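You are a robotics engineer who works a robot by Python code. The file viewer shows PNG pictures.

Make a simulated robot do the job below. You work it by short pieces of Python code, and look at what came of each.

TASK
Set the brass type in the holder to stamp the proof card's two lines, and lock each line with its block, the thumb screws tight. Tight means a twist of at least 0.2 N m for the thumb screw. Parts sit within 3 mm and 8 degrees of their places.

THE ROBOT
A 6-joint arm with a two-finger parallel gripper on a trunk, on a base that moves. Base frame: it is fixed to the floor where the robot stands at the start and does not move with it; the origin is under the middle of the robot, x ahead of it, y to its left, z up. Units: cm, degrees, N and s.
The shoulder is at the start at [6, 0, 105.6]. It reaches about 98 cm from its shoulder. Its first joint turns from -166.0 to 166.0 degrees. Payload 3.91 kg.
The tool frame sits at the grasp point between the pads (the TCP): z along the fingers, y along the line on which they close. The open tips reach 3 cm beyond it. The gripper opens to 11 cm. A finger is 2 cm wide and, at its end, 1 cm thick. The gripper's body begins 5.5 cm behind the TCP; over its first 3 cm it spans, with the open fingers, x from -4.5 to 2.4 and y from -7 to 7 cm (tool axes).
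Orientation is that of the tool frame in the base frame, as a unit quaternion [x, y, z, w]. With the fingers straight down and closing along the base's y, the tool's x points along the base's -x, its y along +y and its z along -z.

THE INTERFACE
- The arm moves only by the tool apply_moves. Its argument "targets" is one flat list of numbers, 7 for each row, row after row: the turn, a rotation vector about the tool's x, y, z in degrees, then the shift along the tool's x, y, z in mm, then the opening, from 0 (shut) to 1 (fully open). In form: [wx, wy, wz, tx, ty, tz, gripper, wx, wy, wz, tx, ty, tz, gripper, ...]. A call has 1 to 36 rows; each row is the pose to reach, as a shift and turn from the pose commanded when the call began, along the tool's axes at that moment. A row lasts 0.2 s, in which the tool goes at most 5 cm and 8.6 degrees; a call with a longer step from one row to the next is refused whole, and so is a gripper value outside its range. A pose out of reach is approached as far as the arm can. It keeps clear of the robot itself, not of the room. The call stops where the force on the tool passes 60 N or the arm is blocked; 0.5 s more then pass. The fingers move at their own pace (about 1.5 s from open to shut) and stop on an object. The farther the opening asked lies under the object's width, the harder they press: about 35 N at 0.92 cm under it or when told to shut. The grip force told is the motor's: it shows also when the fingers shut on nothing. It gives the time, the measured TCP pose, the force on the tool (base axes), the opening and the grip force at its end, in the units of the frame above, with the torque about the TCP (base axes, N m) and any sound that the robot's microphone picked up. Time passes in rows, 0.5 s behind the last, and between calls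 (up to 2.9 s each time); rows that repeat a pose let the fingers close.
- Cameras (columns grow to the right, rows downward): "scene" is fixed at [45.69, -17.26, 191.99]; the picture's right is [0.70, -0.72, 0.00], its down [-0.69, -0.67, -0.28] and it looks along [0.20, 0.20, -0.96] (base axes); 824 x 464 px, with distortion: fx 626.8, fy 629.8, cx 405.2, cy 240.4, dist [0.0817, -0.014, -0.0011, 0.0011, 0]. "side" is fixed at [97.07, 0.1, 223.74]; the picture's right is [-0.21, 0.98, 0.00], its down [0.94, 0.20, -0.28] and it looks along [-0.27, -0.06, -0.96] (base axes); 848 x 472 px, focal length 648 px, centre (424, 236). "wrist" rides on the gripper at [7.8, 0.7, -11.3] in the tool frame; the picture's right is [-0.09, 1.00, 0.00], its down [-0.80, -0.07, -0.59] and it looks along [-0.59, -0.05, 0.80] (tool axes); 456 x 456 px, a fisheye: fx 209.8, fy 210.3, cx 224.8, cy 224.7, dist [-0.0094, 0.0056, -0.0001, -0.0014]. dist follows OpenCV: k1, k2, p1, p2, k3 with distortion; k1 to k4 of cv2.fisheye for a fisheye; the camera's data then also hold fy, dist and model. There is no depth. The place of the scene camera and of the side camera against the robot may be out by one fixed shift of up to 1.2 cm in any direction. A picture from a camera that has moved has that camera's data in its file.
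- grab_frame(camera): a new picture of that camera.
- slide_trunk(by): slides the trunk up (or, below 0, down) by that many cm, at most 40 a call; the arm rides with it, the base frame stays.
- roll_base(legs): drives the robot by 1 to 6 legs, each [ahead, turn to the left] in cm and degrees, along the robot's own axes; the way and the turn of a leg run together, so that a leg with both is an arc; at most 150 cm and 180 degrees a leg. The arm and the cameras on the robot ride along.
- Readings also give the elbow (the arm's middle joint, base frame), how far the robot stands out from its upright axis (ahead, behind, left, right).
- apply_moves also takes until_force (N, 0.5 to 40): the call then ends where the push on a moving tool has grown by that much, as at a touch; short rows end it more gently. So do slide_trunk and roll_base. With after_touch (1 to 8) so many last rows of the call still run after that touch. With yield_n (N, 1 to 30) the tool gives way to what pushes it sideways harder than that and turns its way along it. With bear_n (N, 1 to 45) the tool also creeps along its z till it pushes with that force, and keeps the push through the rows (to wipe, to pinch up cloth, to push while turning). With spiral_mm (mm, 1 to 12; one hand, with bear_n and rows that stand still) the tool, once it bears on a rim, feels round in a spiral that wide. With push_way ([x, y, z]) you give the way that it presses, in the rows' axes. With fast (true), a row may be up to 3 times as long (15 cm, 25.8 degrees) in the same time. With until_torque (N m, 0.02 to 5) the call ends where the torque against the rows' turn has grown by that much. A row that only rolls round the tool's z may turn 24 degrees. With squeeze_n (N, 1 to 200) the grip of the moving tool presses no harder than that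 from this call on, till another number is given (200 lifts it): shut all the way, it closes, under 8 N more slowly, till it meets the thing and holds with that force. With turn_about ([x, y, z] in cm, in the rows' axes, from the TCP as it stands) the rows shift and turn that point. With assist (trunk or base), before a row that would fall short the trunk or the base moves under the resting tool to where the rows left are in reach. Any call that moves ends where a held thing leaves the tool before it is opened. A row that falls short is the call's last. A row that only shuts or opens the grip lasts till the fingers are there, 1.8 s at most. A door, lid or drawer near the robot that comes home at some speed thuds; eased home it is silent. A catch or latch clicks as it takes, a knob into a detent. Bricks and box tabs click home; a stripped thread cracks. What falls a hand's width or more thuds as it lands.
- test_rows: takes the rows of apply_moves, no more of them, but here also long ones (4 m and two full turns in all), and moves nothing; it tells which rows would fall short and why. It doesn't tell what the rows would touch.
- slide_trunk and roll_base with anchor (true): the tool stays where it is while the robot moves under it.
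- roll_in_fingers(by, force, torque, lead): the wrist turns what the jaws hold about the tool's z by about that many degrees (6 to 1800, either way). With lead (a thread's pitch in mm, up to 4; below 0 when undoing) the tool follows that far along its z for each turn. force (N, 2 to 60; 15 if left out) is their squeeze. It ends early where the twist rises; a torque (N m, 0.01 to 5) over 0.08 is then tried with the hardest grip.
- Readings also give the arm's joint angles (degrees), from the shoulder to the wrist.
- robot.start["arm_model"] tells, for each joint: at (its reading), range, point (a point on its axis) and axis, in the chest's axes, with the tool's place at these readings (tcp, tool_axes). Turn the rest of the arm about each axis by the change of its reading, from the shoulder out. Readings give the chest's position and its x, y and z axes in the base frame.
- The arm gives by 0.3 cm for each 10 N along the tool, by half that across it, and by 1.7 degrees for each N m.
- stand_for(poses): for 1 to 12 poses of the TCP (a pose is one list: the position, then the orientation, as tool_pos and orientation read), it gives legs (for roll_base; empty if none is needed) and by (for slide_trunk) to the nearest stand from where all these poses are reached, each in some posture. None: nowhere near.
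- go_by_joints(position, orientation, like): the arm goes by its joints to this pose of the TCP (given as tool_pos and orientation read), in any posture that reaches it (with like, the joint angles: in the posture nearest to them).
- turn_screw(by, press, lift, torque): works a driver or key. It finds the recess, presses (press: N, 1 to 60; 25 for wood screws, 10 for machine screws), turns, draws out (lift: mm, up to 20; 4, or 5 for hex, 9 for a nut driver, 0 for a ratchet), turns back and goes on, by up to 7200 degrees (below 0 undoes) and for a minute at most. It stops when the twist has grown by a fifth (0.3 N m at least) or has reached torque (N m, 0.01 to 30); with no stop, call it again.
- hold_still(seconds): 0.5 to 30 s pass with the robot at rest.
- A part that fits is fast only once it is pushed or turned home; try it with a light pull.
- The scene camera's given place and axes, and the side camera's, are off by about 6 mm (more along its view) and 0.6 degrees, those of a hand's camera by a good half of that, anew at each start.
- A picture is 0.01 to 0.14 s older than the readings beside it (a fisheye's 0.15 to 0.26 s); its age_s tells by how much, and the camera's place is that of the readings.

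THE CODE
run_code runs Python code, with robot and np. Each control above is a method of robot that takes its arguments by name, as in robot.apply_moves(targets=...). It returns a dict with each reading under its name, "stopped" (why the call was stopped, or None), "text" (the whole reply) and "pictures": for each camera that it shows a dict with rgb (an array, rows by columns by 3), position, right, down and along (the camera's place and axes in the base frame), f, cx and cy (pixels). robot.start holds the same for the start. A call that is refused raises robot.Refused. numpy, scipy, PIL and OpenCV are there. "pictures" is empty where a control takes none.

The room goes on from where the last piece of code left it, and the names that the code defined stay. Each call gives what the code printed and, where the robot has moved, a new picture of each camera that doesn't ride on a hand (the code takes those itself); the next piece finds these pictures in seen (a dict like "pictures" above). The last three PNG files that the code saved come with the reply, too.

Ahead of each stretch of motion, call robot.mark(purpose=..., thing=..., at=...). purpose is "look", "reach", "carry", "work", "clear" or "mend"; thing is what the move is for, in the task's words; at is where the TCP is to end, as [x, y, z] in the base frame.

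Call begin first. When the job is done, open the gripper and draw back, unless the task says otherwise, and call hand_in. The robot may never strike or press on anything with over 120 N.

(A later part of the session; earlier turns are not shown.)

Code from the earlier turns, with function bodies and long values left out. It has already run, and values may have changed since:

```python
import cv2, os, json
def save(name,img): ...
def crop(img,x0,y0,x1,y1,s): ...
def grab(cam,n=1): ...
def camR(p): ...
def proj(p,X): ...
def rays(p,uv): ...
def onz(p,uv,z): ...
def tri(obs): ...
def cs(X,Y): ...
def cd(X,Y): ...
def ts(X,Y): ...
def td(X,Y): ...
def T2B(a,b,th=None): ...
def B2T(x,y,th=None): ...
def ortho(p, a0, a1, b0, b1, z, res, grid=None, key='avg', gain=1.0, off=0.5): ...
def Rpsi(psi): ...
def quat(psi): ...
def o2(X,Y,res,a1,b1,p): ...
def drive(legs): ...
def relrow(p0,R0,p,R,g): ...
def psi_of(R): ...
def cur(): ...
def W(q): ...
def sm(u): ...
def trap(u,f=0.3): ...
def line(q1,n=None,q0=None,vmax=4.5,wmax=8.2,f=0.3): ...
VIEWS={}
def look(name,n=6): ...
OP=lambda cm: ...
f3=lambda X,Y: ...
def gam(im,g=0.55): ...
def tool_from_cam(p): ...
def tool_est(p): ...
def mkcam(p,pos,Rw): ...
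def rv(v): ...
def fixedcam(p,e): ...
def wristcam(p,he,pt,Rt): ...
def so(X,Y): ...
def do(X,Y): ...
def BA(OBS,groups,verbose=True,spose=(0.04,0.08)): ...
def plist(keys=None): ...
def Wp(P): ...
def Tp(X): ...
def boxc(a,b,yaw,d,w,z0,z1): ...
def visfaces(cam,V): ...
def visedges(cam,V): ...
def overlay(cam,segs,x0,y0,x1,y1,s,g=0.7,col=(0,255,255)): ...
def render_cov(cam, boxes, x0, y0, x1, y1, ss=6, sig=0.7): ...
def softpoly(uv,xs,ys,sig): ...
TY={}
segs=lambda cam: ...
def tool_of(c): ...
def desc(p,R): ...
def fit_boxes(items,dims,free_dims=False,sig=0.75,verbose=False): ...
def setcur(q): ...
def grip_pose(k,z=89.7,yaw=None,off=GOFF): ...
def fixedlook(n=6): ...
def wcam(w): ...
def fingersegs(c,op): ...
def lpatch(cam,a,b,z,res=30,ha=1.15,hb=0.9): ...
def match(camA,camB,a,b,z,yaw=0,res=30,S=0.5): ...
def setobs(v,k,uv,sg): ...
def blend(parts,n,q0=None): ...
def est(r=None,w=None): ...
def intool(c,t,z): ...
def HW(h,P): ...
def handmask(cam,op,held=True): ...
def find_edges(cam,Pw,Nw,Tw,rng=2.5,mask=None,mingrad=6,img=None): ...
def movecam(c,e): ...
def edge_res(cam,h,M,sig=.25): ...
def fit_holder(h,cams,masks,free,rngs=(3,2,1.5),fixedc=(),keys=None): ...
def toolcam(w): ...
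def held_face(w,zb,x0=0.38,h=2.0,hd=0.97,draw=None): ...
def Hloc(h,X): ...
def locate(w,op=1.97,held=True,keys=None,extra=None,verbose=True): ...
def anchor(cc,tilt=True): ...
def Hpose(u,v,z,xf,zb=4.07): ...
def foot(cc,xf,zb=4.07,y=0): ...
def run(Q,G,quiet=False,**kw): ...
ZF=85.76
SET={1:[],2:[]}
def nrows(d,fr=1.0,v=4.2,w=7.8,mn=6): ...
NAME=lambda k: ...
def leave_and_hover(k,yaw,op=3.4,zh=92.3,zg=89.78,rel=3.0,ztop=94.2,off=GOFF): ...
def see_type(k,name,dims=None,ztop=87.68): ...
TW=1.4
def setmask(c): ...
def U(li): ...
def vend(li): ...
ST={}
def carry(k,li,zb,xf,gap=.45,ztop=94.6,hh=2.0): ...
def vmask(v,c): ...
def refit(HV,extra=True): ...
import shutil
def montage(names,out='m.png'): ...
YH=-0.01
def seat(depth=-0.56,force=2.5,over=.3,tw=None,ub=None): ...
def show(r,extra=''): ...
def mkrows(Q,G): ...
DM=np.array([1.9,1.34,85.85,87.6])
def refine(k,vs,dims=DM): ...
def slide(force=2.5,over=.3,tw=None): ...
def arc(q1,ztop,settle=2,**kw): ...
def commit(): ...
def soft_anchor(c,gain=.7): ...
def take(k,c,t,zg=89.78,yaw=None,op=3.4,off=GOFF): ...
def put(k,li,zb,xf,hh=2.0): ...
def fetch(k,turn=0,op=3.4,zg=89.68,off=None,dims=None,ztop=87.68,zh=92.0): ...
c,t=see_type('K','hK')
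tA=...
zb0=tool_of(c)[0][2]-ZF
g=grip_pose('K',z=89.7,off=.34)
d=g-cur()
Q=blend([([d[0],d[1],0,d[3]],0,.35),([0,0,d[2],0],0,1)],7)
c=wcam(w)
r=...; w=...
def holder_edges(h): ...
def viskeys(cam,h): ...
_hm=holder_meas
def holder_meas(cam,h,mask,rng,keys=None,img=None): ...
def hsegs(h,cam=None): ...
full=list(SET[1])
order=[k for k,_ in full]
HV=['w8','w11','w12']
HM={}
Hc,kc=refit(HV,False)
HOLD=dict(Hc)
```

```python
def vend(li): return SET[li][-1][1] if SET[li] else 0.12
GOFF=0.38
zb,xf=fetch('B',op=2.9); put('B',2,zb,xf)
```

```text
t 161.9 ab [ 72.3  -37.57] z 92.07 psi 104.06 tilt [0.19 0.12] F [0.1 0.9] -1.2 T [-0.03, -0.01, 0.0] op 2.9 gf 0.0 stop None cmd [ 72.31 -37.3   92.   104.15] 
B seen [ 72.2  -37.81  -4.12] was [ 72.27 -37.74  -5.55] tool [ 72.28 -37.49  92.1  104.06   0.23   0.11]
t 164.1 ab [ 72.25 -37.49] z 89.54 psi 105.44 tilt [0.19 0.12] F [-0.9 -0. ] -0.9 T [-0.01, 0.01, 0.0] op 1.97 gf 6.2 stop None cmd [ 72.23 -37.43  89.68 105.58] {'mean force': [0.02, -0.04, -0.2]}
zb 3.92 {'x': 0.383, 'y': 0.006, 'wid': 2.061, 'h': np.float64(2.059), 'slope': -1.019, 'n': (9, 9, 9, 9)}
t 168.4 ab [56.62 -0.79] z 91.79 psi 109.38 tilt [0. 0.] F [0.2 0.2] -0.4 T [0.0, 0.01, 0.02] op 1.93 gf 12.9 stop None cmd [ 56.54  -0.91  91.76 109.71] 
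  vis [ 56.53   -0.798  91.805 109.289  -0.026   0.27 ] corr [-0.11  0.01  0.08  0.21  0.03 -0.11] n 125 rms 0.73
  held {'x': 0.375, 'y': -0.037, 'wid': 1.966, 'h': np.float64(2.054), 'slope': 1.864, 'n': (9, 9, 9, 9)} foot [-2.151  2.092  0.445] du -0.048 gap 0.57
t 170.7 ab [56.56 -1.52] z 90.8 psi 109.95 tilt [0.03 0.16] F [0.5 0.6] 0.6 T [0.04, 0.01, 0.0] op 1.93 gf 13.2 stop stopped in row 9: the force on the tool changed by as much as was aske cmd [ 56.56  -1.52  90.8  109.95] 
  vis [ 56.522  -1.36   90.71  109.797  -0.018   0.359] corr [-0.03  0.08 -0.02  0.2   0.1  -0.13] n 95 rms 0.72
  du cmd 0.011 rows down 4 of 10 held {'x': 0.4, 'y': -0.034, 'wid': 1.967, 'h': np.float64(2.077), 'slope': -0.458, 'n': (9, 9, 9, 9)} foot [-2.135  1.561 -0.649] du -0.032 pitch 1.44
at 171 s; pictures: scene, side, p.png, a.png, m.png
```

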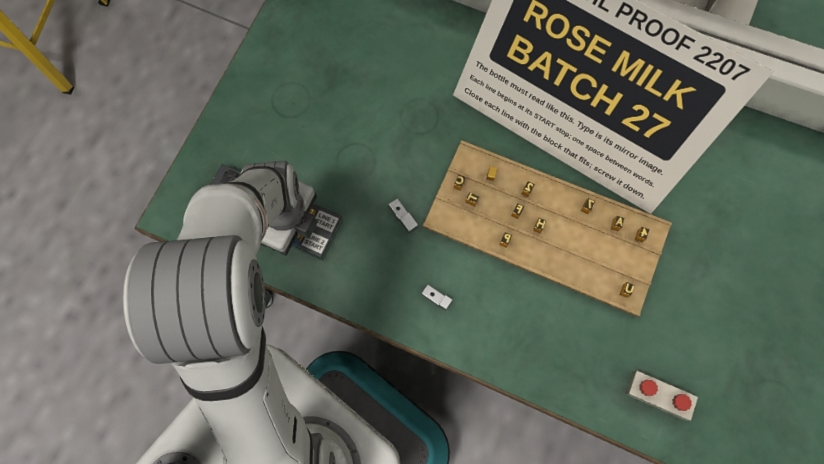

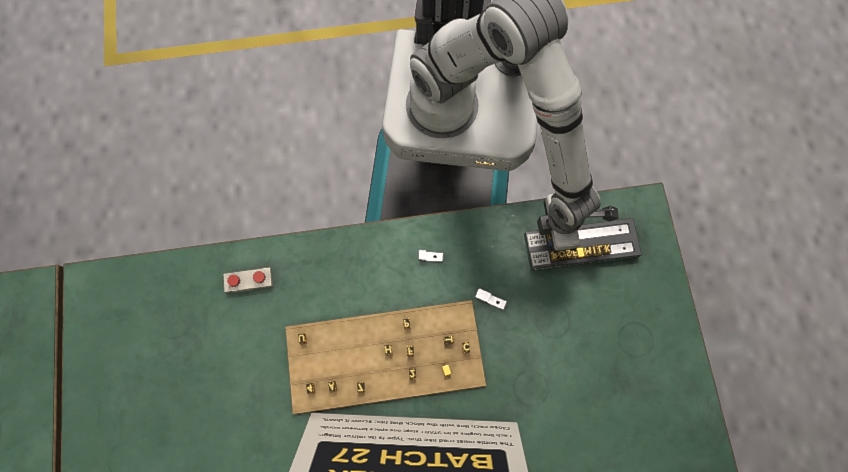

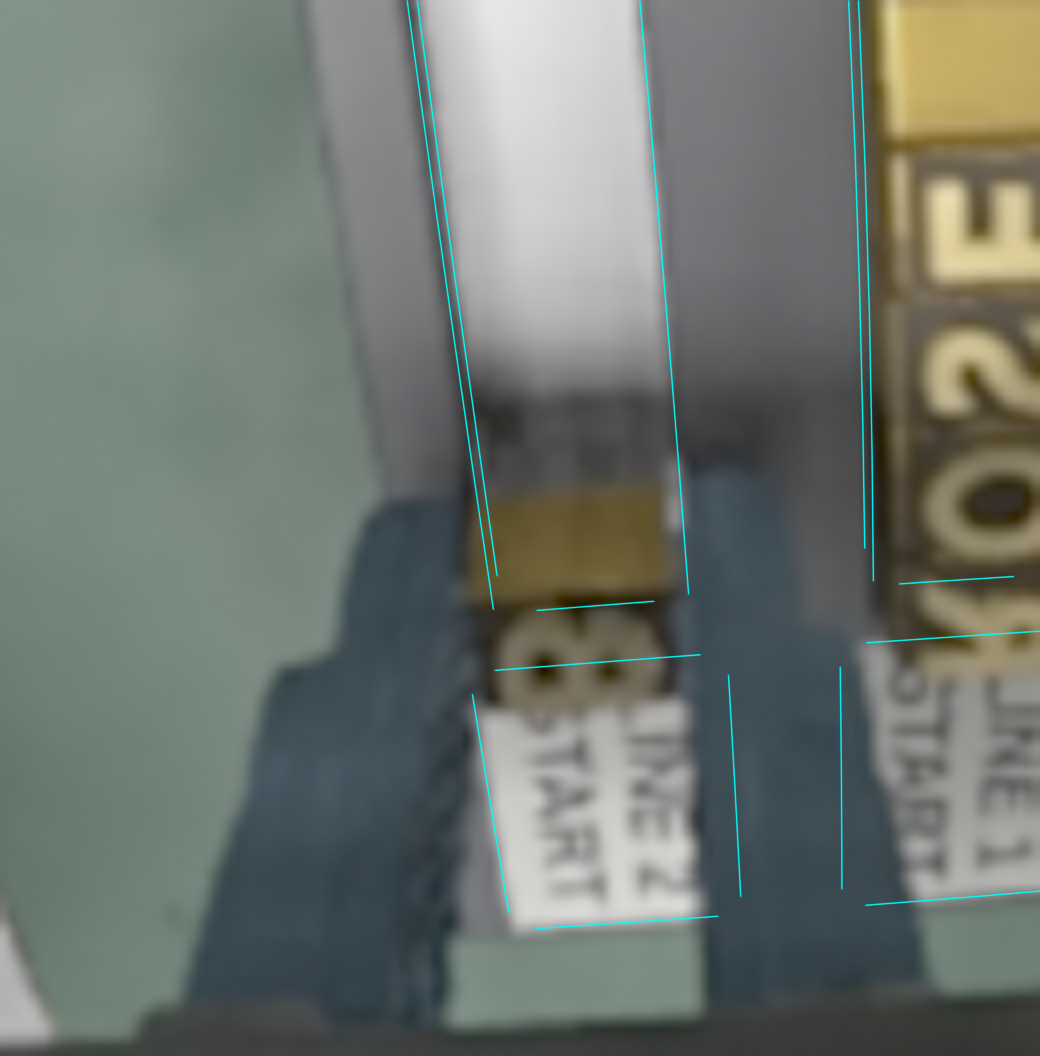

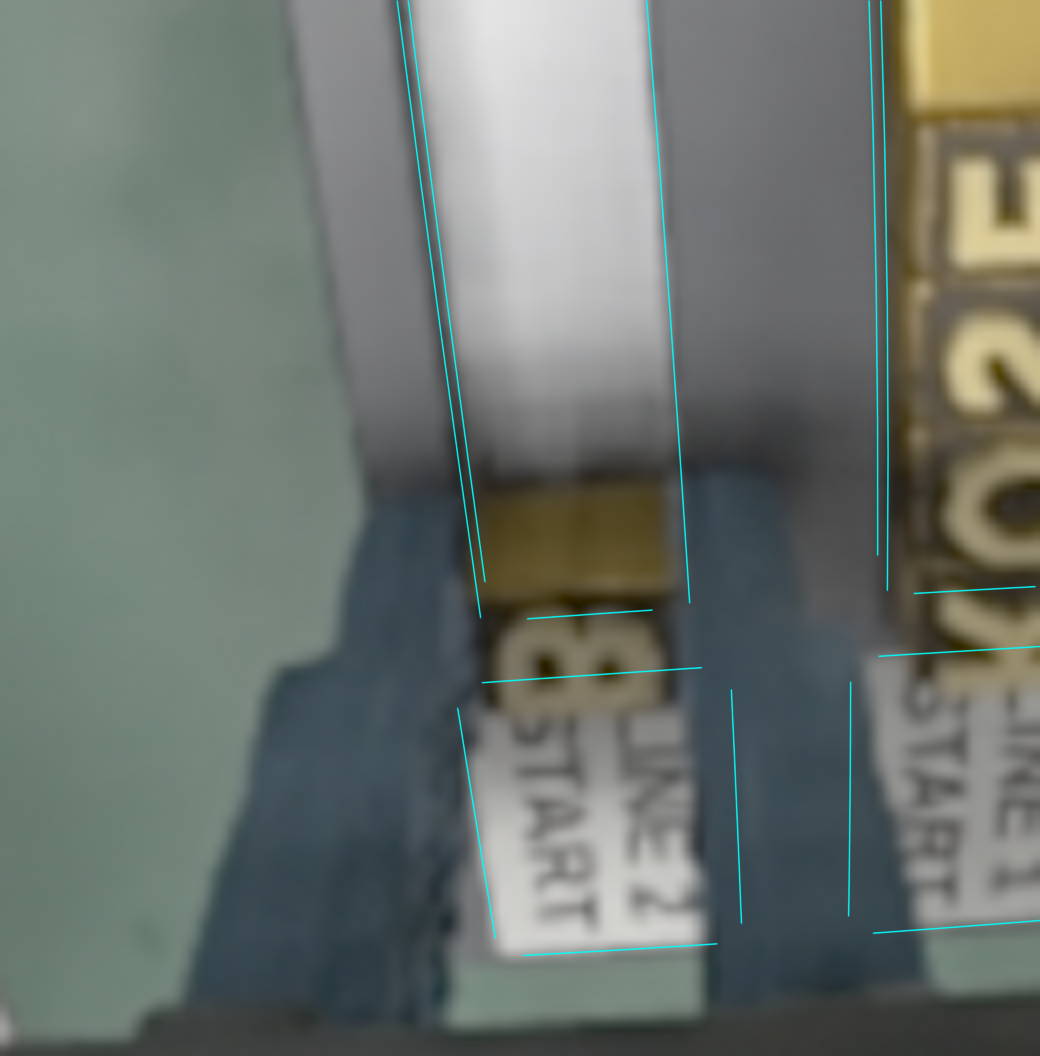

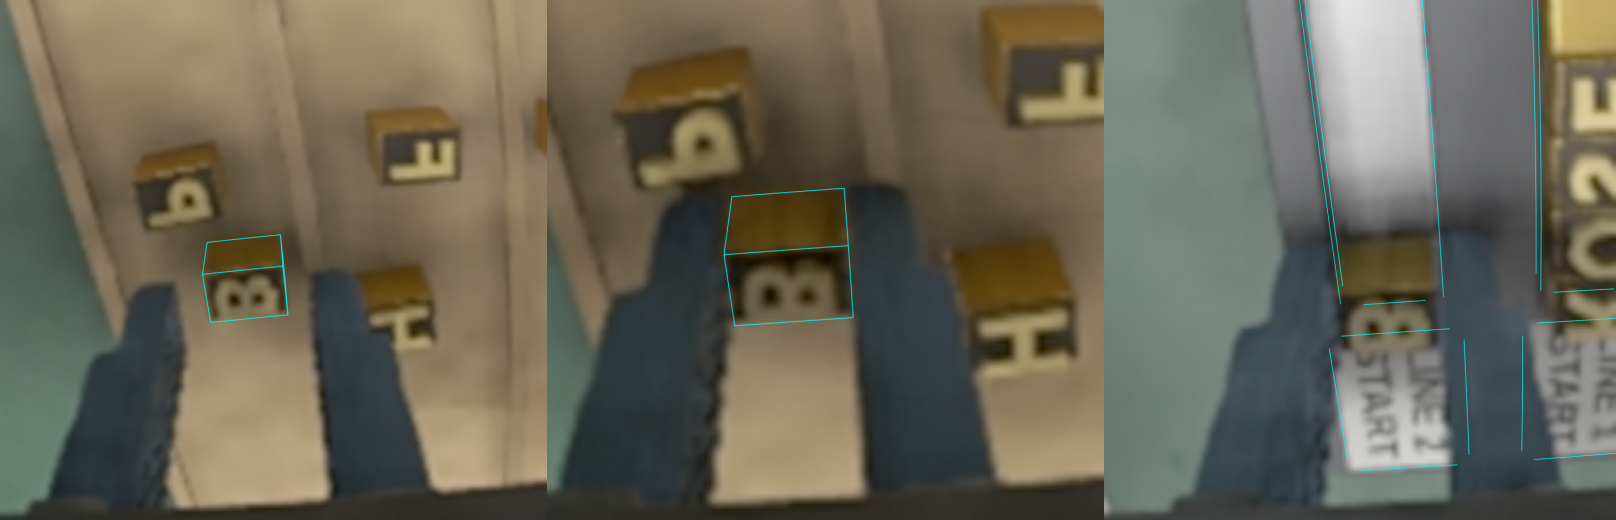

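```python
commit()
zb,xf=fetch('A',zg=89.74); put('A',2,zb,xf)
os.remove('p.png'); os.remove('a.png')
```

```text
t 176.6 ab [ 82.28 -51.08] z 92.05 psi 116.15 tilt [-0.25 -0.05] F [ 0.3 -0.2] 0.2 T [0.02, -0.01, 0.0] op 3.45 gf 0.0 stop None cmd [ 81.93 -51.1   92.   116.11] 
A seen [ 81.87 -51.63   7.05] was [ 81.98 -51.53   6.41] tool [ 82.26 -51.05  92.05 116.16  -0.25  -0.05]
t 179.3 ab [ 81.95 -51.21] z 89.8 psi 117.17 tilt [0.25 0.05] F [-0.5  0.4] 1.9 T [0.05, 0.03, 0.05] op 1.95 gf 4.3 stop None cmd [ 81.83 -51.25  89.74 116.75] {'mean force': [0.14, 0.07, 0.28]}
zb 4.11 {'x': 0.476, 'y': -0.001, 'wid': 2.005, 'h': np.float64(2.027), 'slope': -0.031, 'n': (9, 9, 9, 9)}
t 184.8 ab [56.58  0.28] z 92.02 psi 110.11 tilt [ 0.16 -0.03] F [0.  0.4] -0.7 T [0.01, 0.01, 0.03] op 1.93 gf 12.7 stop None cmd [ 56.54   0.44  91.95 109.71] 
  vis [ 56.376   0.426  91.988 109.967   0.12    0.021] corr [-0.12  0.14 -0.01  0.11  0.07 -0.13] n 141 rms 0.75
  held {'x': 0.528, 'y': -0.018, 'wid': 1.947, 'h': np.float64(2.076), 'slope': 0.707, 'n': (9, 9, 9, 9)} foot [-2.281  3.452  0.442] du -0.178 gap 0.49
t 186.6 ab [56.62  0.14] z 91.1 psi 109.54 tilt [0.25 0.04] F [0.3 0.5] 0.8 T [-0.01, -0.01, -0.03] op 1.93 gf 12.6 stop stopped in row 7: the force on the tool changed by as much as was aske cmd [ 56.62   0.14  91.1  109.54] 
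  vis [ 56.534   0.232  91.003 109.474   0.214   0.119] corr [-0.07  0.11 -0.    0.08  0.03 -0.11] n 124 rms 0.86
  du cmd 0.160 rows down 5 of 11 held {'x': 0.528, 'y': -0.039, 'wid': 1.952, 'h': np.float64(2.083), 'slope': -0.99, 'n': (9, 9, 9, 9)} foot [-2.103  3.264 -0.542] du 0.000 pitch 1.70
t 188.0 ab [56.51  0.17] z 90.97 psi 109.54 tilt [0.25 0.04] F [-0.6  0.6] 1.5 T [0.0, 0.02, 0.0] op 1.93 gf 12.8 stop stopped in row 4: the force on the tool changed by as much as was aske cmd [ 56.51   0.17  90.97 109.54] 
  vis [ 56.501   0.16   90.976 109.463   0.187   0.117] corr [ 0.06 -0.06  0.01  0.06  0.   -0.11] n 120 rms 0.82
  slide: held {'x': 0.522, 'y': -0.033, 'wid': 1.966, 'h': np.float64(2.068), 'slope': 0.482, 'n': (9, 9, 9, 9)} foot [-2.139  3.186 -0.57 ] du -0.035 pitch 1.63
at 188 s; pictures: scene, side, h.png, g.png, m.png
```

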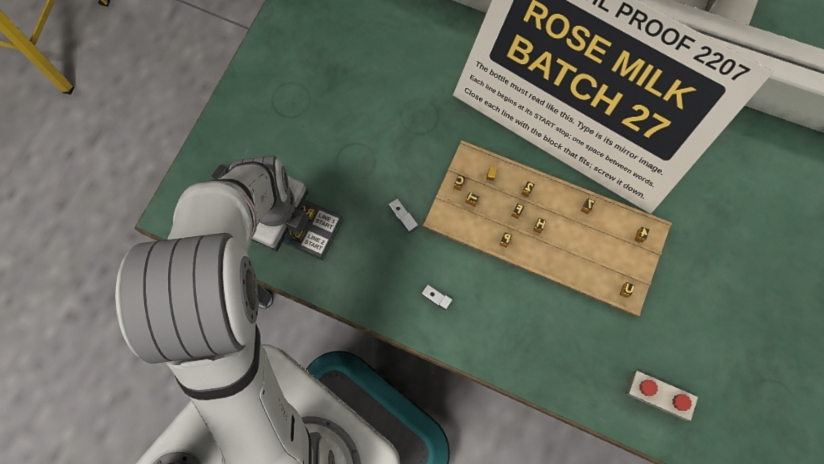

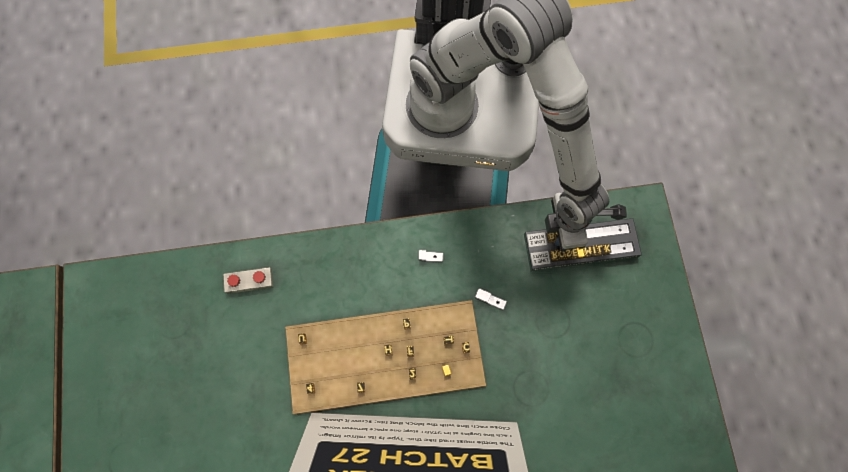

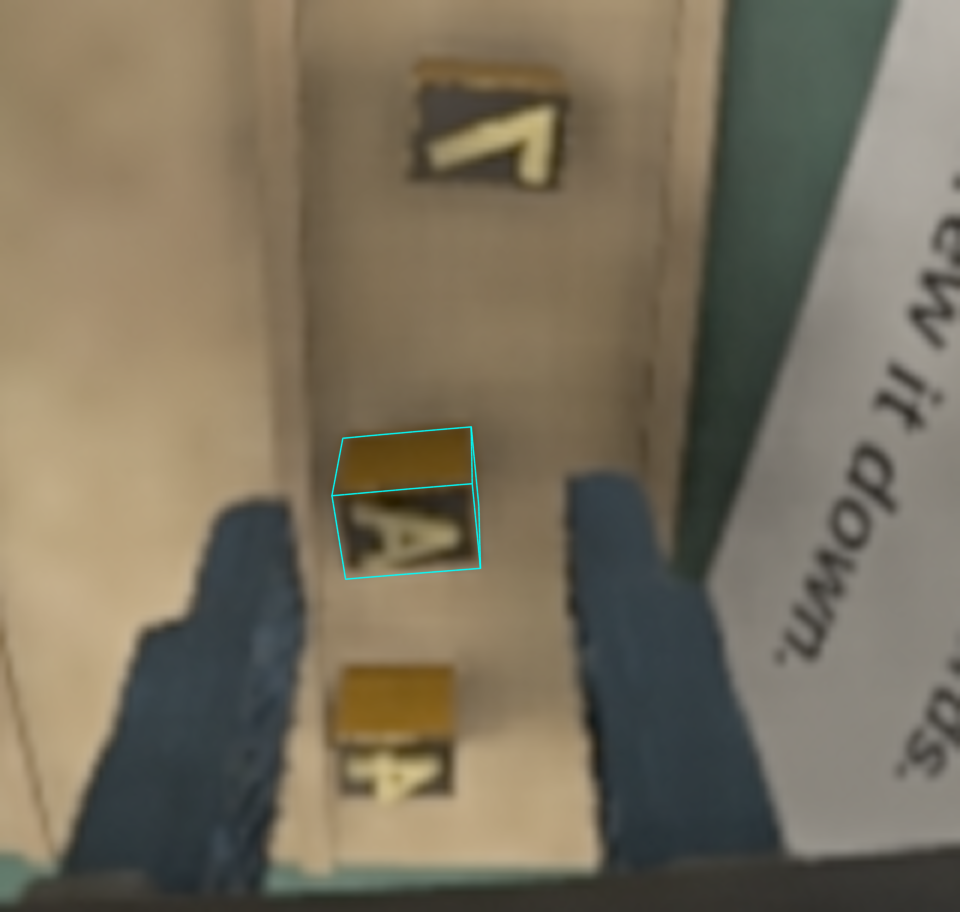

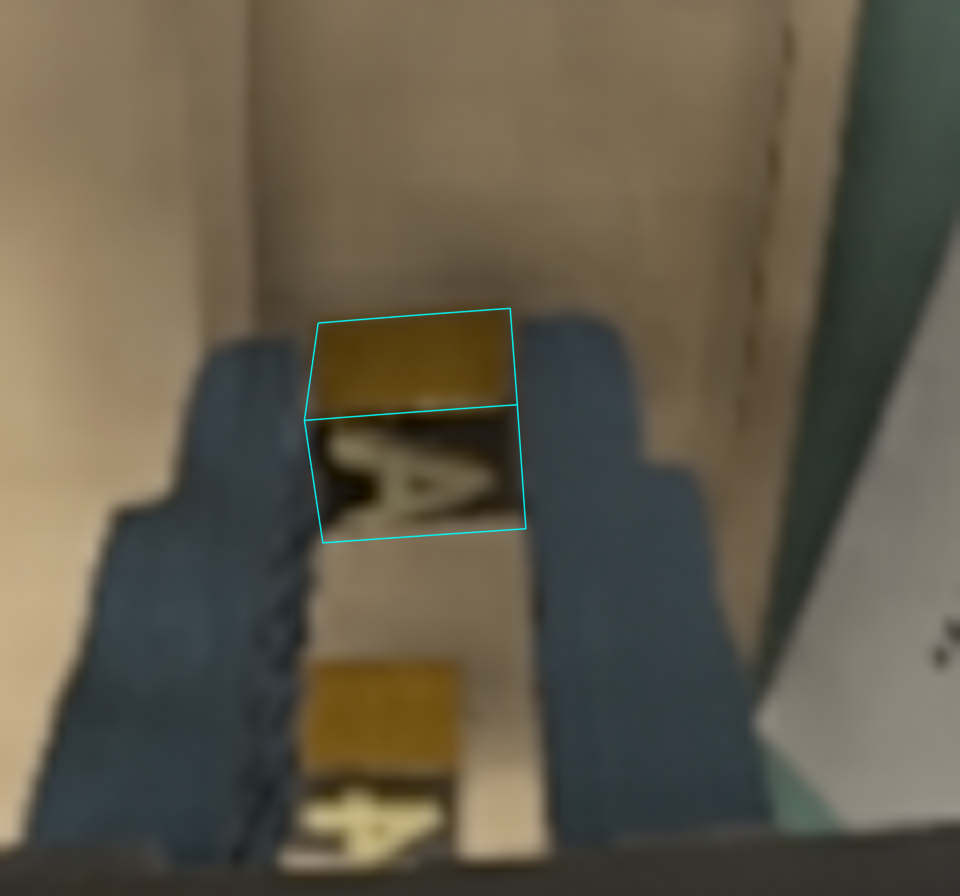

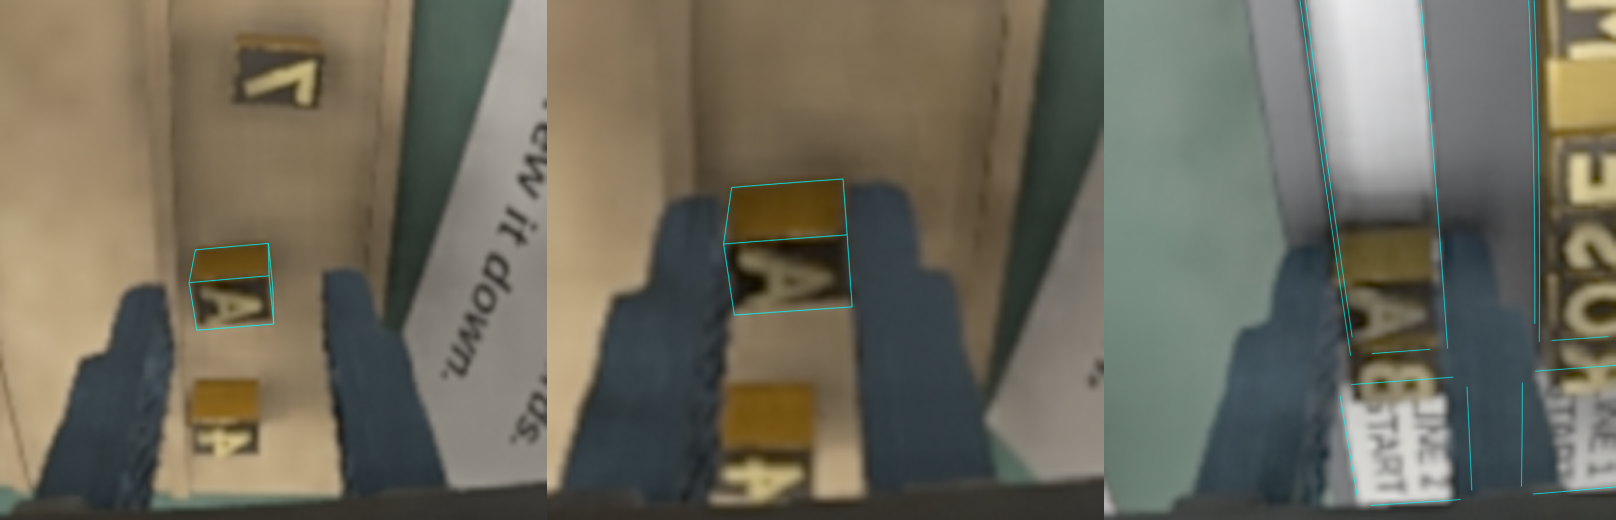

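```python
def commit():
    f=ST['f']; assert f[2]<-.38 and abs(f[0]-U(ST['li']))<.15 and -.35<f[1]-vend(ST['li'])-TW<.27,('not seated',f)
    SET[ST['li']].append((ST['k'],float(f[1])))
def slack(li): return max(0,vend(li)-(.13+TW*len(SET[li])))
def put(k,li,zb,xf,hh=2.0):
    c,hf,f=carry(k,li,zb,xf,hh=hh)
    assert 1.85<ST['r']['opening']<2.08 and abs(hf['x']-xf)<.15 and abs(hf['y'])<.1 and f[2]>.05,'check the hold'
    seat(depth=-.5,over=.3+slack(li))
    if ST['f'][2]<-.38 and ST['f'][1]-vend(li)>TW+.18: slide(over=.3+slack(li))
    montage(['h.png','g.png','a.png'])
    for n in('h.png','g.png','a.png'): os.remove(n)
GOFF=0.46
commit()
zb,xf=fetch('T',op=2.9,zg=89.74); put('T',2,zb,xf)
```

```text
t 192.3 ab [ 75.26 -26.56] z 92.01 psi 198.30 tilt [ 0.2  -0.15] F [-0.6  0.4] 0.0 T [-0.01, 0.0, -0.02] op 2.86 gf 0.1 stop None cmd [ 75.16 -26.59  92.   198.15] 
T seen [ 75.7  -26.47  84.58] was [ 75.67 -26.61  88.45] tool [ 75.26 -26.58  92.02 198.3    0.16  -0.17]
t 194.6 ab [ 75.39 -26.5 ] z 89.84 psi 194.48 tilt [ 0.06 -0.25] F [-0.1 -0.2] 0.1 T [-0.03, 0.0, 0.0] op 1.96 gf 9.5 stop None cmd [ 75.24 -26.43  89.74 194.28] {'mean force': [0.05, 0.01, -0.18]}
zb 4.12 {'x': 0.387, 'y': -0.027, 'wid': 2.053, 'h': np.float64(2.103), 'slope': -1.502, 'n': (9, 9, 9, 9)}
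t 198.6 ab [56.76  2.01] z 91.94 psi 110.04 tilt [0. 0.] F [0.6 0.2] -0.1 T [-0.03, -0.02, 0.03] op 1.95 gf 13.4 stop None cmd [ 56.54   2.15  91.95 109.71] 
  vis [ 56.586   2.156  92.05  110.01   -0.091   0.111] corr [-0.1   0.09  0.1   0.04  0.06 -0.03] n 129 rms 0.64
  held {'x': 0.4, 'y': -0.019, 'wid': 2.003, 'h': np.float64(2.102), 'slope': 0.063, 'n': (9, 9, 9, 9)} foot [-2.086  5.06   0.497] du 0.017 gap 0.47
t 199.9 ab [56.57  1.96] z 91.62 psi 109.63 tilt [-0.16  0.03] F [ 0.5 -0.5] -0.8 T [0.04, 0.0, 0.04] op 1.95 gf 13.1 stop stopped in row 4: the force on the tool changed by as much as was aske cmd [ 56.57   1.96  91.62 109.63] 
  vis [ 56.502   1.977  91.683 109.551  -0.108   0.094] corr [-0.05  0.01  0.06  0.01  0.05 -0.04] n 131 rms 0.67
  du cmd -0.036 rows down 4 of 13 held {'x': 0.398, 'y': -0.019, 'wid': 1.977, 'h': np.float64(2.097), 'slope': -0.838, 'n': (9, 9, 9, 9)} foot [-2.16   4.878  0.13 ] du -0.057 pitch 1.69
at 200 s; pictures: scene, side, m.png
```

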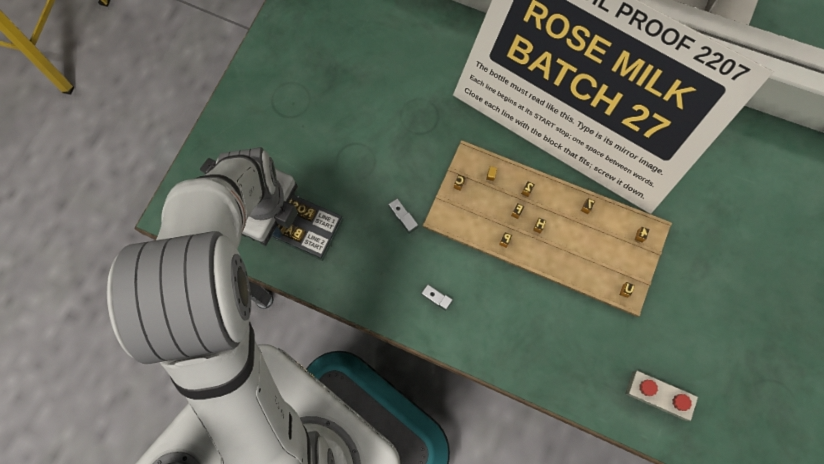

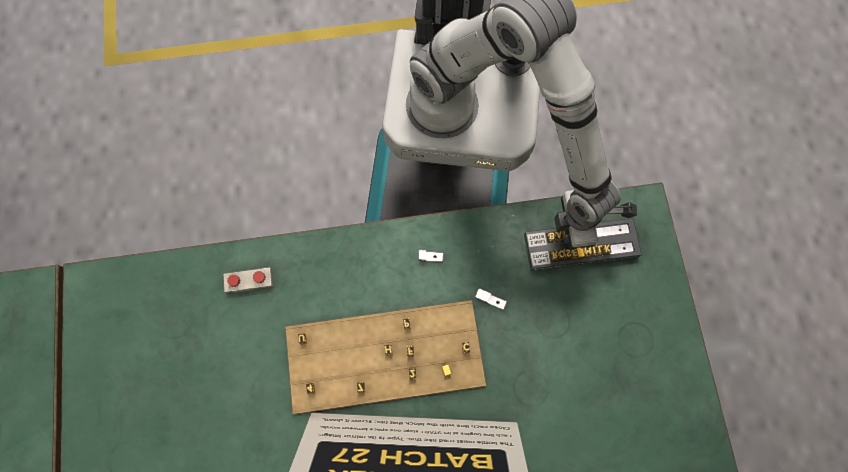

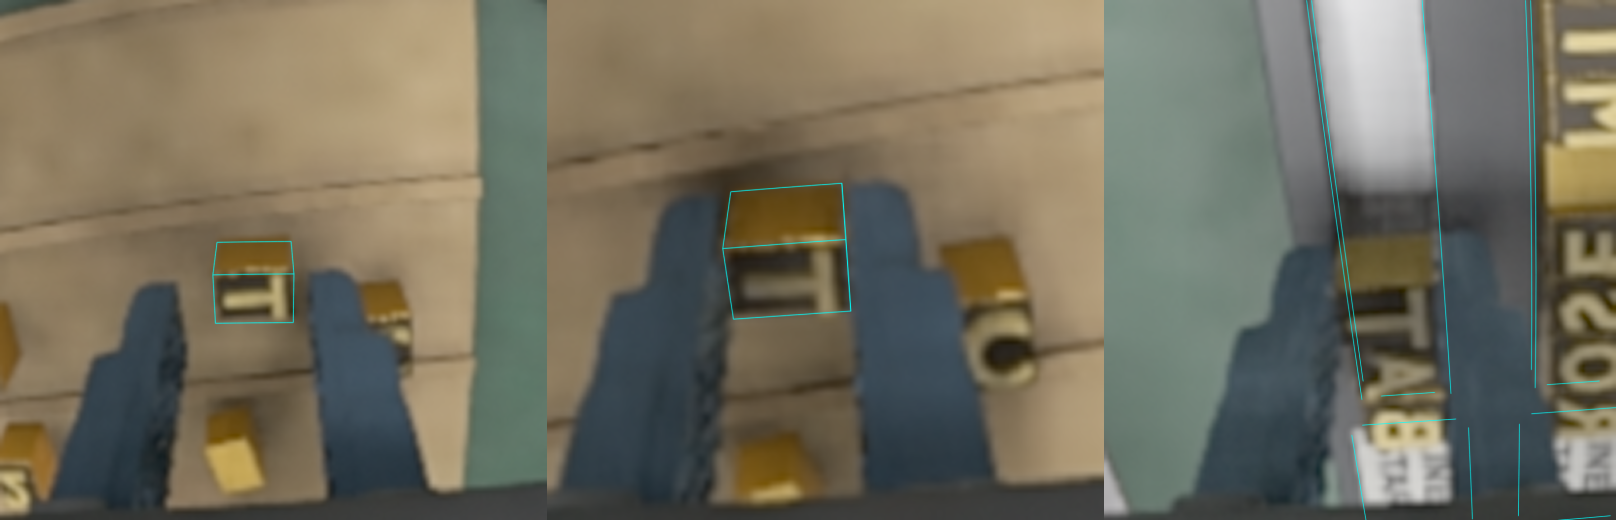

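```python
UB=0.005
seat(depth=-.48,over=.3+slack(2))
```

```text
t 202.8 ab [56.56  1.47] z 90.97 psi 109.63 tilt [-0.07  0.09] F [0.2 0.9] 0.0 T [0.04, -0.01, 0.01] op 1.95 gf 13.9 stop stopped in row 12: the force on the tool changed by as much as was ask cmd [ 56.56   1.47  90.97 109.63] 
  vis [ 56.536   1.532  91.018 109.539  -0.068   0.098] corr [-0.04  0.08  0.07 -0.    0.07 -0.07] n 127 rms 0.80
  du cmd 0.062 rows down 5 of 14 held {'x': 0.401, 'y': -0.043, 'wid': 2.029, 'h': np.float64(2.102), 'slope': -0.447, 'n': (9, 9, 9, 9)} foot [-2.123  4.436 -0.535] du -0.019 pitch 1.25
at 203 s; pictures: scene, side, a.png
```

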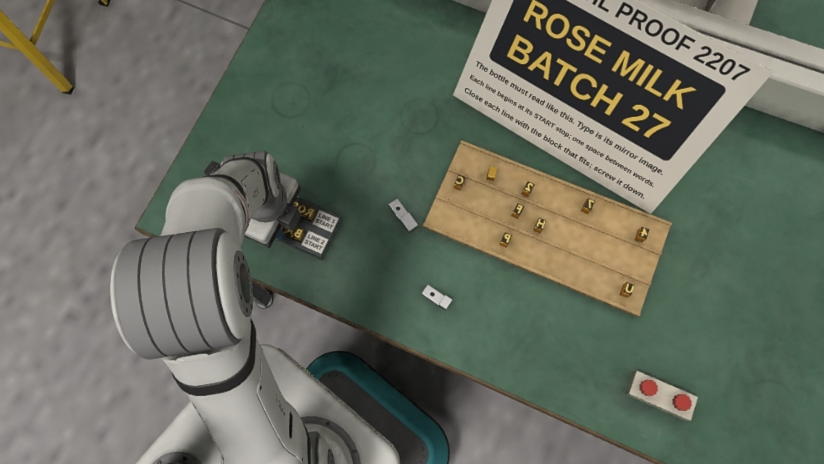

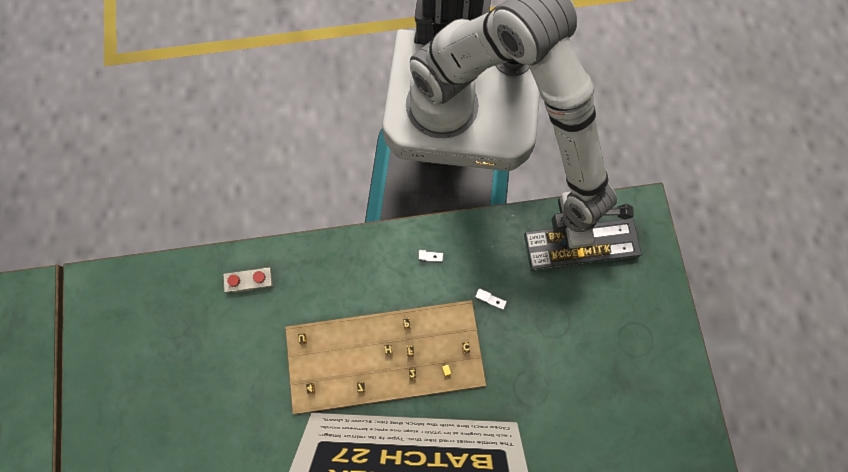

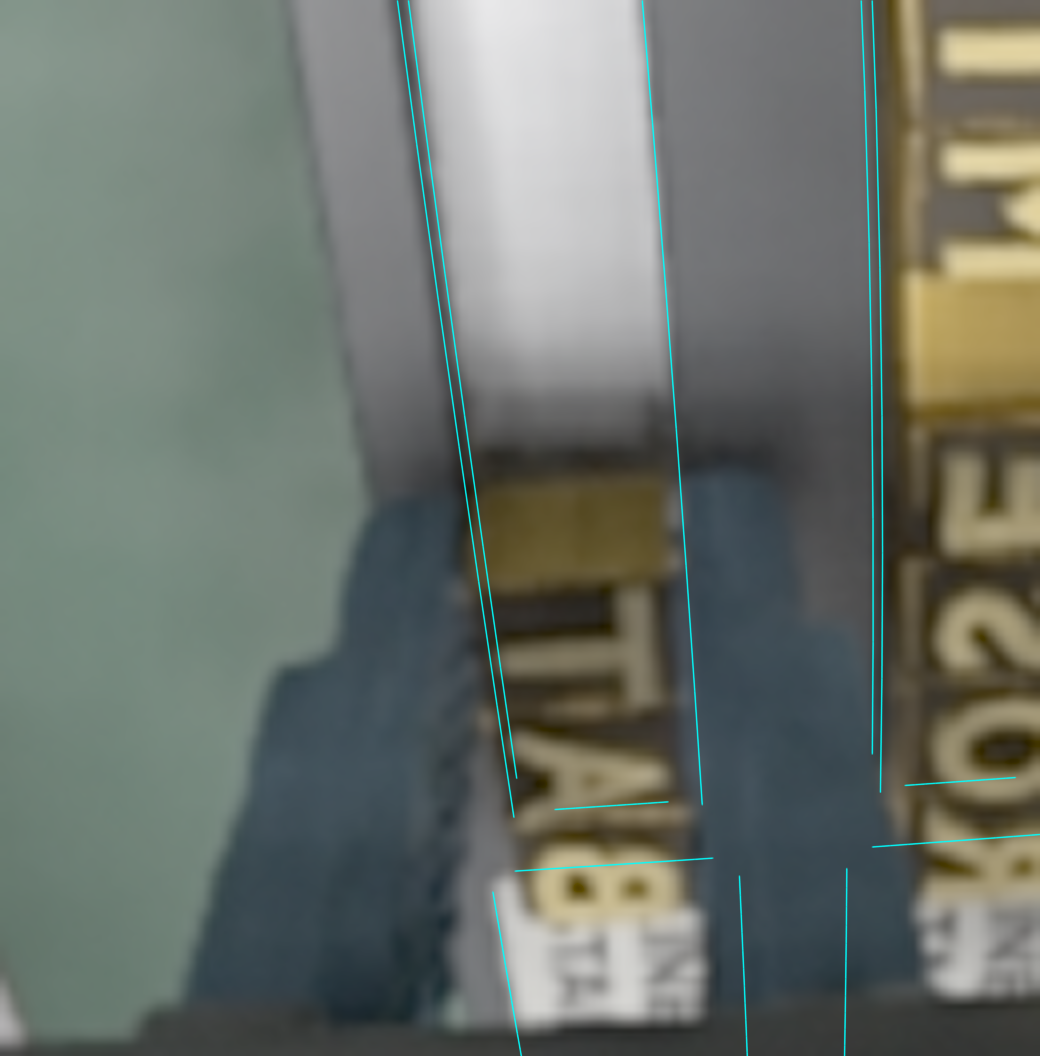

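```python
GOFF=0.5
commit()
zb,xf=fetch('C',zg=89.72); put('C',2,zb,xf); shutil.move('m.png','m1.png')
commit()
zb,xf=fetch('H',zg=89.72); put('H',2,zb,xf)
```

```text
t 207.0 ab [ 77.6 -22.7] z 92.15 psi 110.20 tilt [ 0.07 -0.09] F [-0.6  0.3] 0.3 T [0.0, 0.03, -0.02] op 3.41 gf 0.1 stop None cmd [ 77.54 -22.78  92.   110.01] 
C seen [ 77.44 -23.28   1.51] was [ 77.54 -23.34   0.31] tool [ 77.63 -22.66  92.14 110.15   0.02  -0.11]
t 209.6 ab [ 77.51 -22.98] z 89.75 psi 111.35 tilt [0.35 0.11] F [0.1 1.5] 1.8 T [-0.01, -0.01, -0.01] op 1.97 gf 8.8 stop None cmd [ 77.43 -22.78  89.72 111.21] {'mean force': [-0.05, -0.19, 0.08]}
zb 4.04 {'x': 0.195, 'y': -0.009, 'wid': 2.045, 'h': np.float64(1.905), 'slope': -0.671, 'n': (9, 9, 9, 9)}
t 213.5 ab [56.5   3.52] z 91.82 psi 109.79 tilt [-0.07  0.09] F [0.6 0.2] 0.2 T [-0.02, -0.03, 0.01] op 1.93 gf 13.0 stop None cmd [ 56.54   3.6   91.87 109.71] 
  vis [ 56.44    3.534  91.899 109.836   0.007   0.133] corr [-0.11 -0.05  0.09  0.02  0.05  0.01] n 125 rms 0.62
  held {'x': 0.25, 'y': -0.035, 'wid': 1.962, 'h': np.float64(2.083), 'slope': -1.614, 'n': (9, 9, 9, 9)} foot [-2.24   6.289  0.425] du -0.137 gap 0.45
t 216.4 ab [56.82  2.93] z 90.92 psi 109.79 tilt [-0.07  0.09] F [-0.6  0.6] -0.2 T [-0.01, 0.03, -0.01] op 1.93 gf 13.7 stop stopped in row 11: the force on the tool changed by as much as was ask cmd [ 56.82   2.93  90.92 109.79] 
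  vis [ 56.605   2.919  90.903 109.804  -0.014   0.117] corr [-0.13 -0.    0.06 -0.    0.05 -0.02] n 127 rms 0.74
  du cmd 0.117 rows down 4 of 11 held {'x': 0.249, 'y': -0.039, 'wid': 1.951, 'h': np.float64(2.09), 'slope': -0.107, 'n': (9, 9, 9, 9)} foot [-2.051  5.672 -0.571] du 0.052 pitch 1.24
t 221.3 ab [ 76.02 -38.97] z 92.01 psi 107.82 tilt [0.13 0.22] F [ 0.3 -1.2] -0.5 T [-0.06, 0.02, -0.01] op 3.41 gf 0.0 stop None cmd [ 76.07 -38.83  92.   107.92] 
H seen [ 76.   -39.47   1.13] was [ 76.06 -39.39  -1.78] tool [ 76.07 -38.92  92.01 107.85   0.15   0.25]
t 224.1 ab [ 76.02 -39.03] z 89.58 psi 111.03 tilt [0.19 0.13] F [-0.1  0.3] -0.4 T [0.01, -0.01, 0.0] op 1.97 gf 7.8 stop None cmd [ 75.99 -38.97  89.72 110.83] {'mean force': [-0.05, 0.19, -0.01]}
zb 3.94 {'x': 0.316, 'y': -0.008, 'wid': 2.02, 'h': np.float64(1.905), 'slope': 0.292, 'n': (9, 9, 9, 9)}
t 229.1 ab [56.62  4.73] z 91.62 psi 109.79 tilt [-0.07  0.09] F [-0.6 -0.1] -0.7 T [0.0, 0.04, 0.01] op 1.93 gf 13.3 stop None cmd [ 56.54   4.71  91.78 109.71] 
  vis [ 56.527   4.7    91.635 109.833  -0.047   0.09 ] corr [ 0.   -0.03  0.03  0.    0.02 -0.02] n 119 rms 0.59
  held {'x': 0.369, 'y': -0.03, 'wid': 1.99, 'h': np.float64(1.976), 'slope': 0.765, 'n': (9, 9, 9, 9)} foot [-2.152  7.571  0.26 ] du -0.048 gap 0.50
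t 230.4 ab [56.78  4.56] z 91.35 psi 109.38 tilt [0.09 0.07] F [ 0.7 -0.5] -1.0 T [0.03, 0.0, 0.02] op 1.93 gf 13.3 stop stopped in row 4: the force on the tool changed by as much as was aske cmd [ 56.78   4.56  91.35 109.38] 
  vis [ 56.588   4.559  91.461 109.391  -0.01    0.119] corr [-0.1   0.03  0.09  0.03  0.04 -0.02] n 120 rms 0.61
  du cmd 0.033 rows down 4 of 10 held {'x': 0.367, 'y': -0.022, 'wid': 1.974, 'h': np.float64(1.963), 'slope': 0.322, 'n': (9, 9, 9, 9)} foot [-2.065  7.43   0.085] du 0.038 pitch 1.76
at 230 s; pictures: scene, side, m1.png, m.png
```

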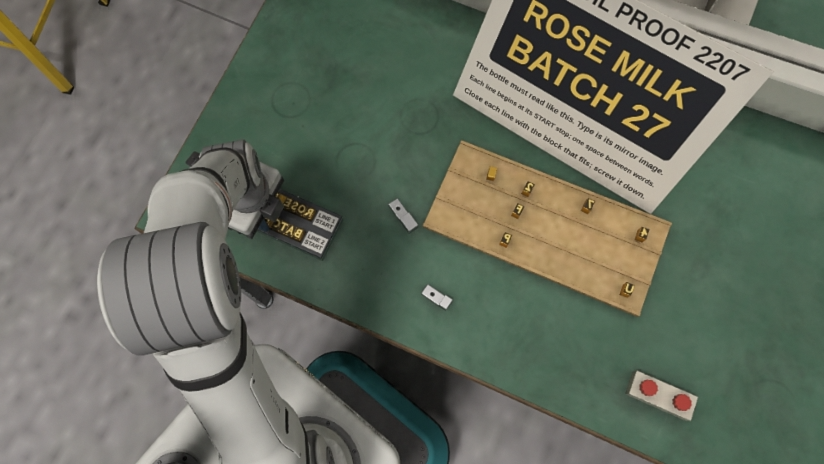

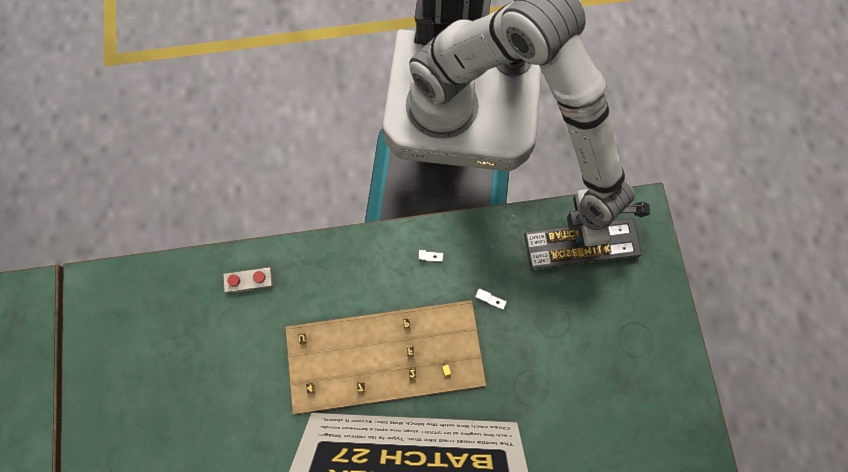

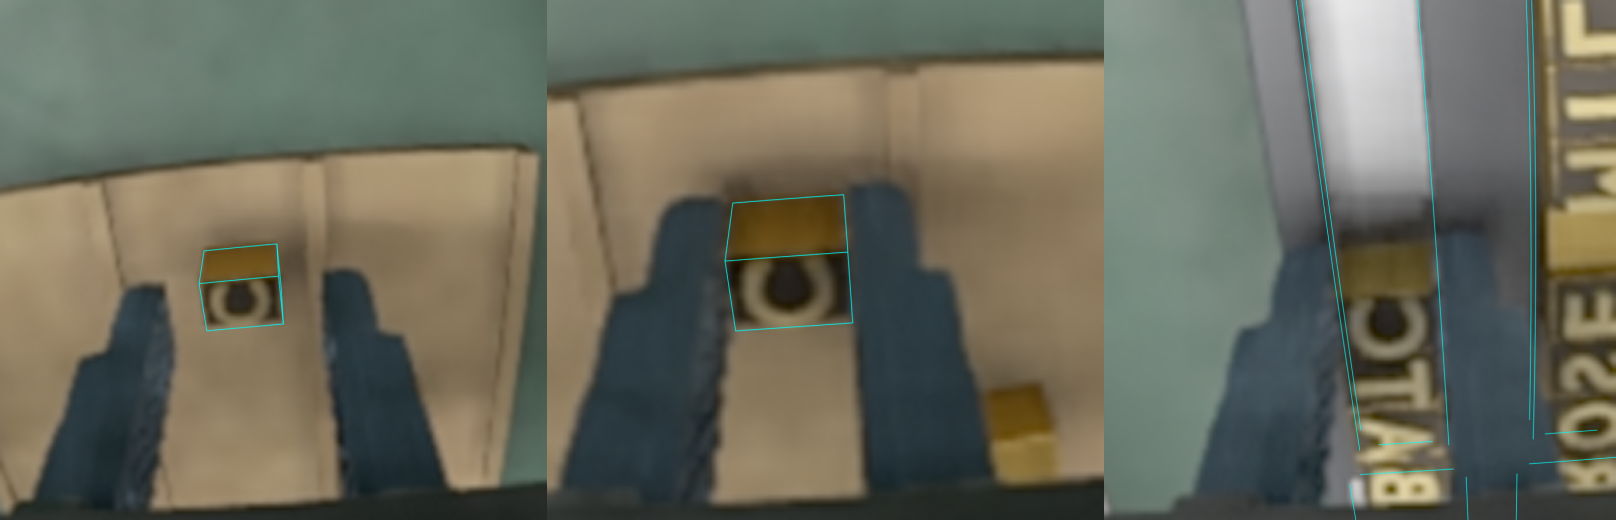

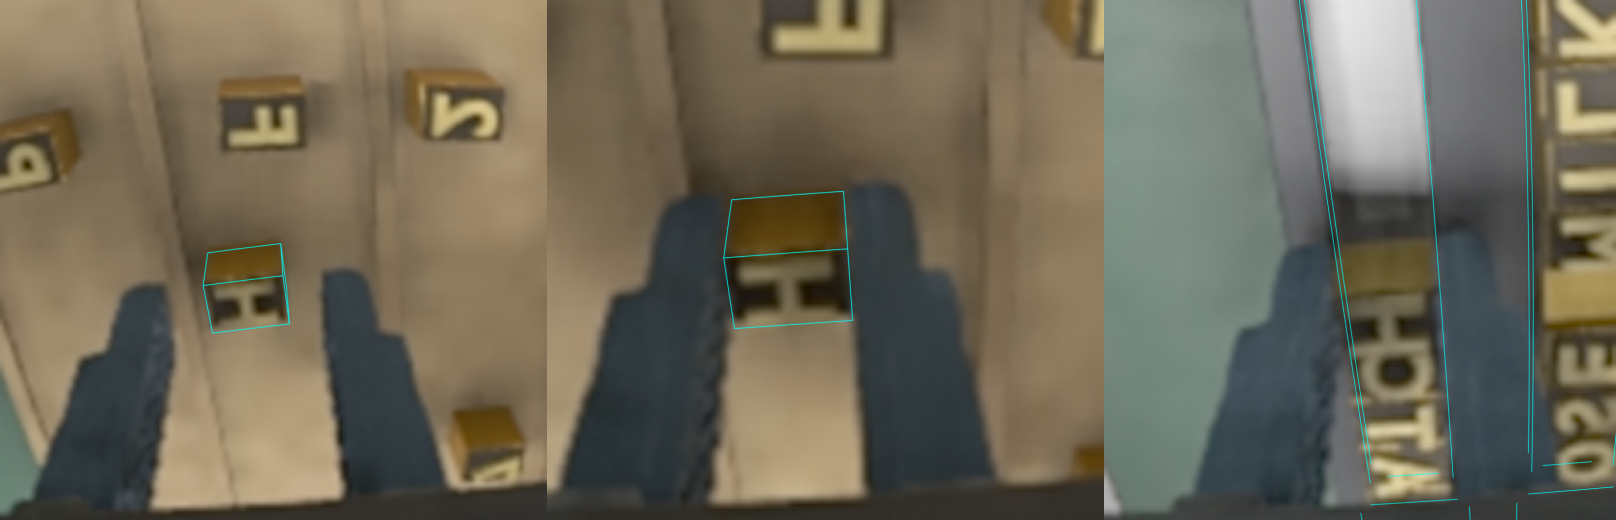

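```python
UB=-0.012
seat(depth=-.48,over=.3+slack(2),ub=-.02)
```

```text
t 232.1 ab [56.64  4.38] z 90.93 psi 109.79 tilt [-0.07  0.09] F [0.4 0.1] -1.2 T [0.04, -0.01, 0.01] op 1.93 gf 13.0 stop stopped in row 6: the force on the tool changed by as much as was aske cmd [ 56.64   4.38  90.93 109.79] 
  vis [ 56.523   4.43   90.893 109.822  -0.057   0.069] corr [-0.07  0.11  0.01  0.    0.06 -0.02] n 118 rms 0.62
  du cmd -0.058 rows down 5 of 11 held {'x': 0.361, 'y': -0.03, 'wid': 1.978, 'h': np.float64(2.011), 'slope': 0.752, 'n': (9, 9, 9, 9)} foot [-2.136  7.291 -0.483] du -0.033 pitch 1.62
at 232 s; pictures: scene, side, a.png
```

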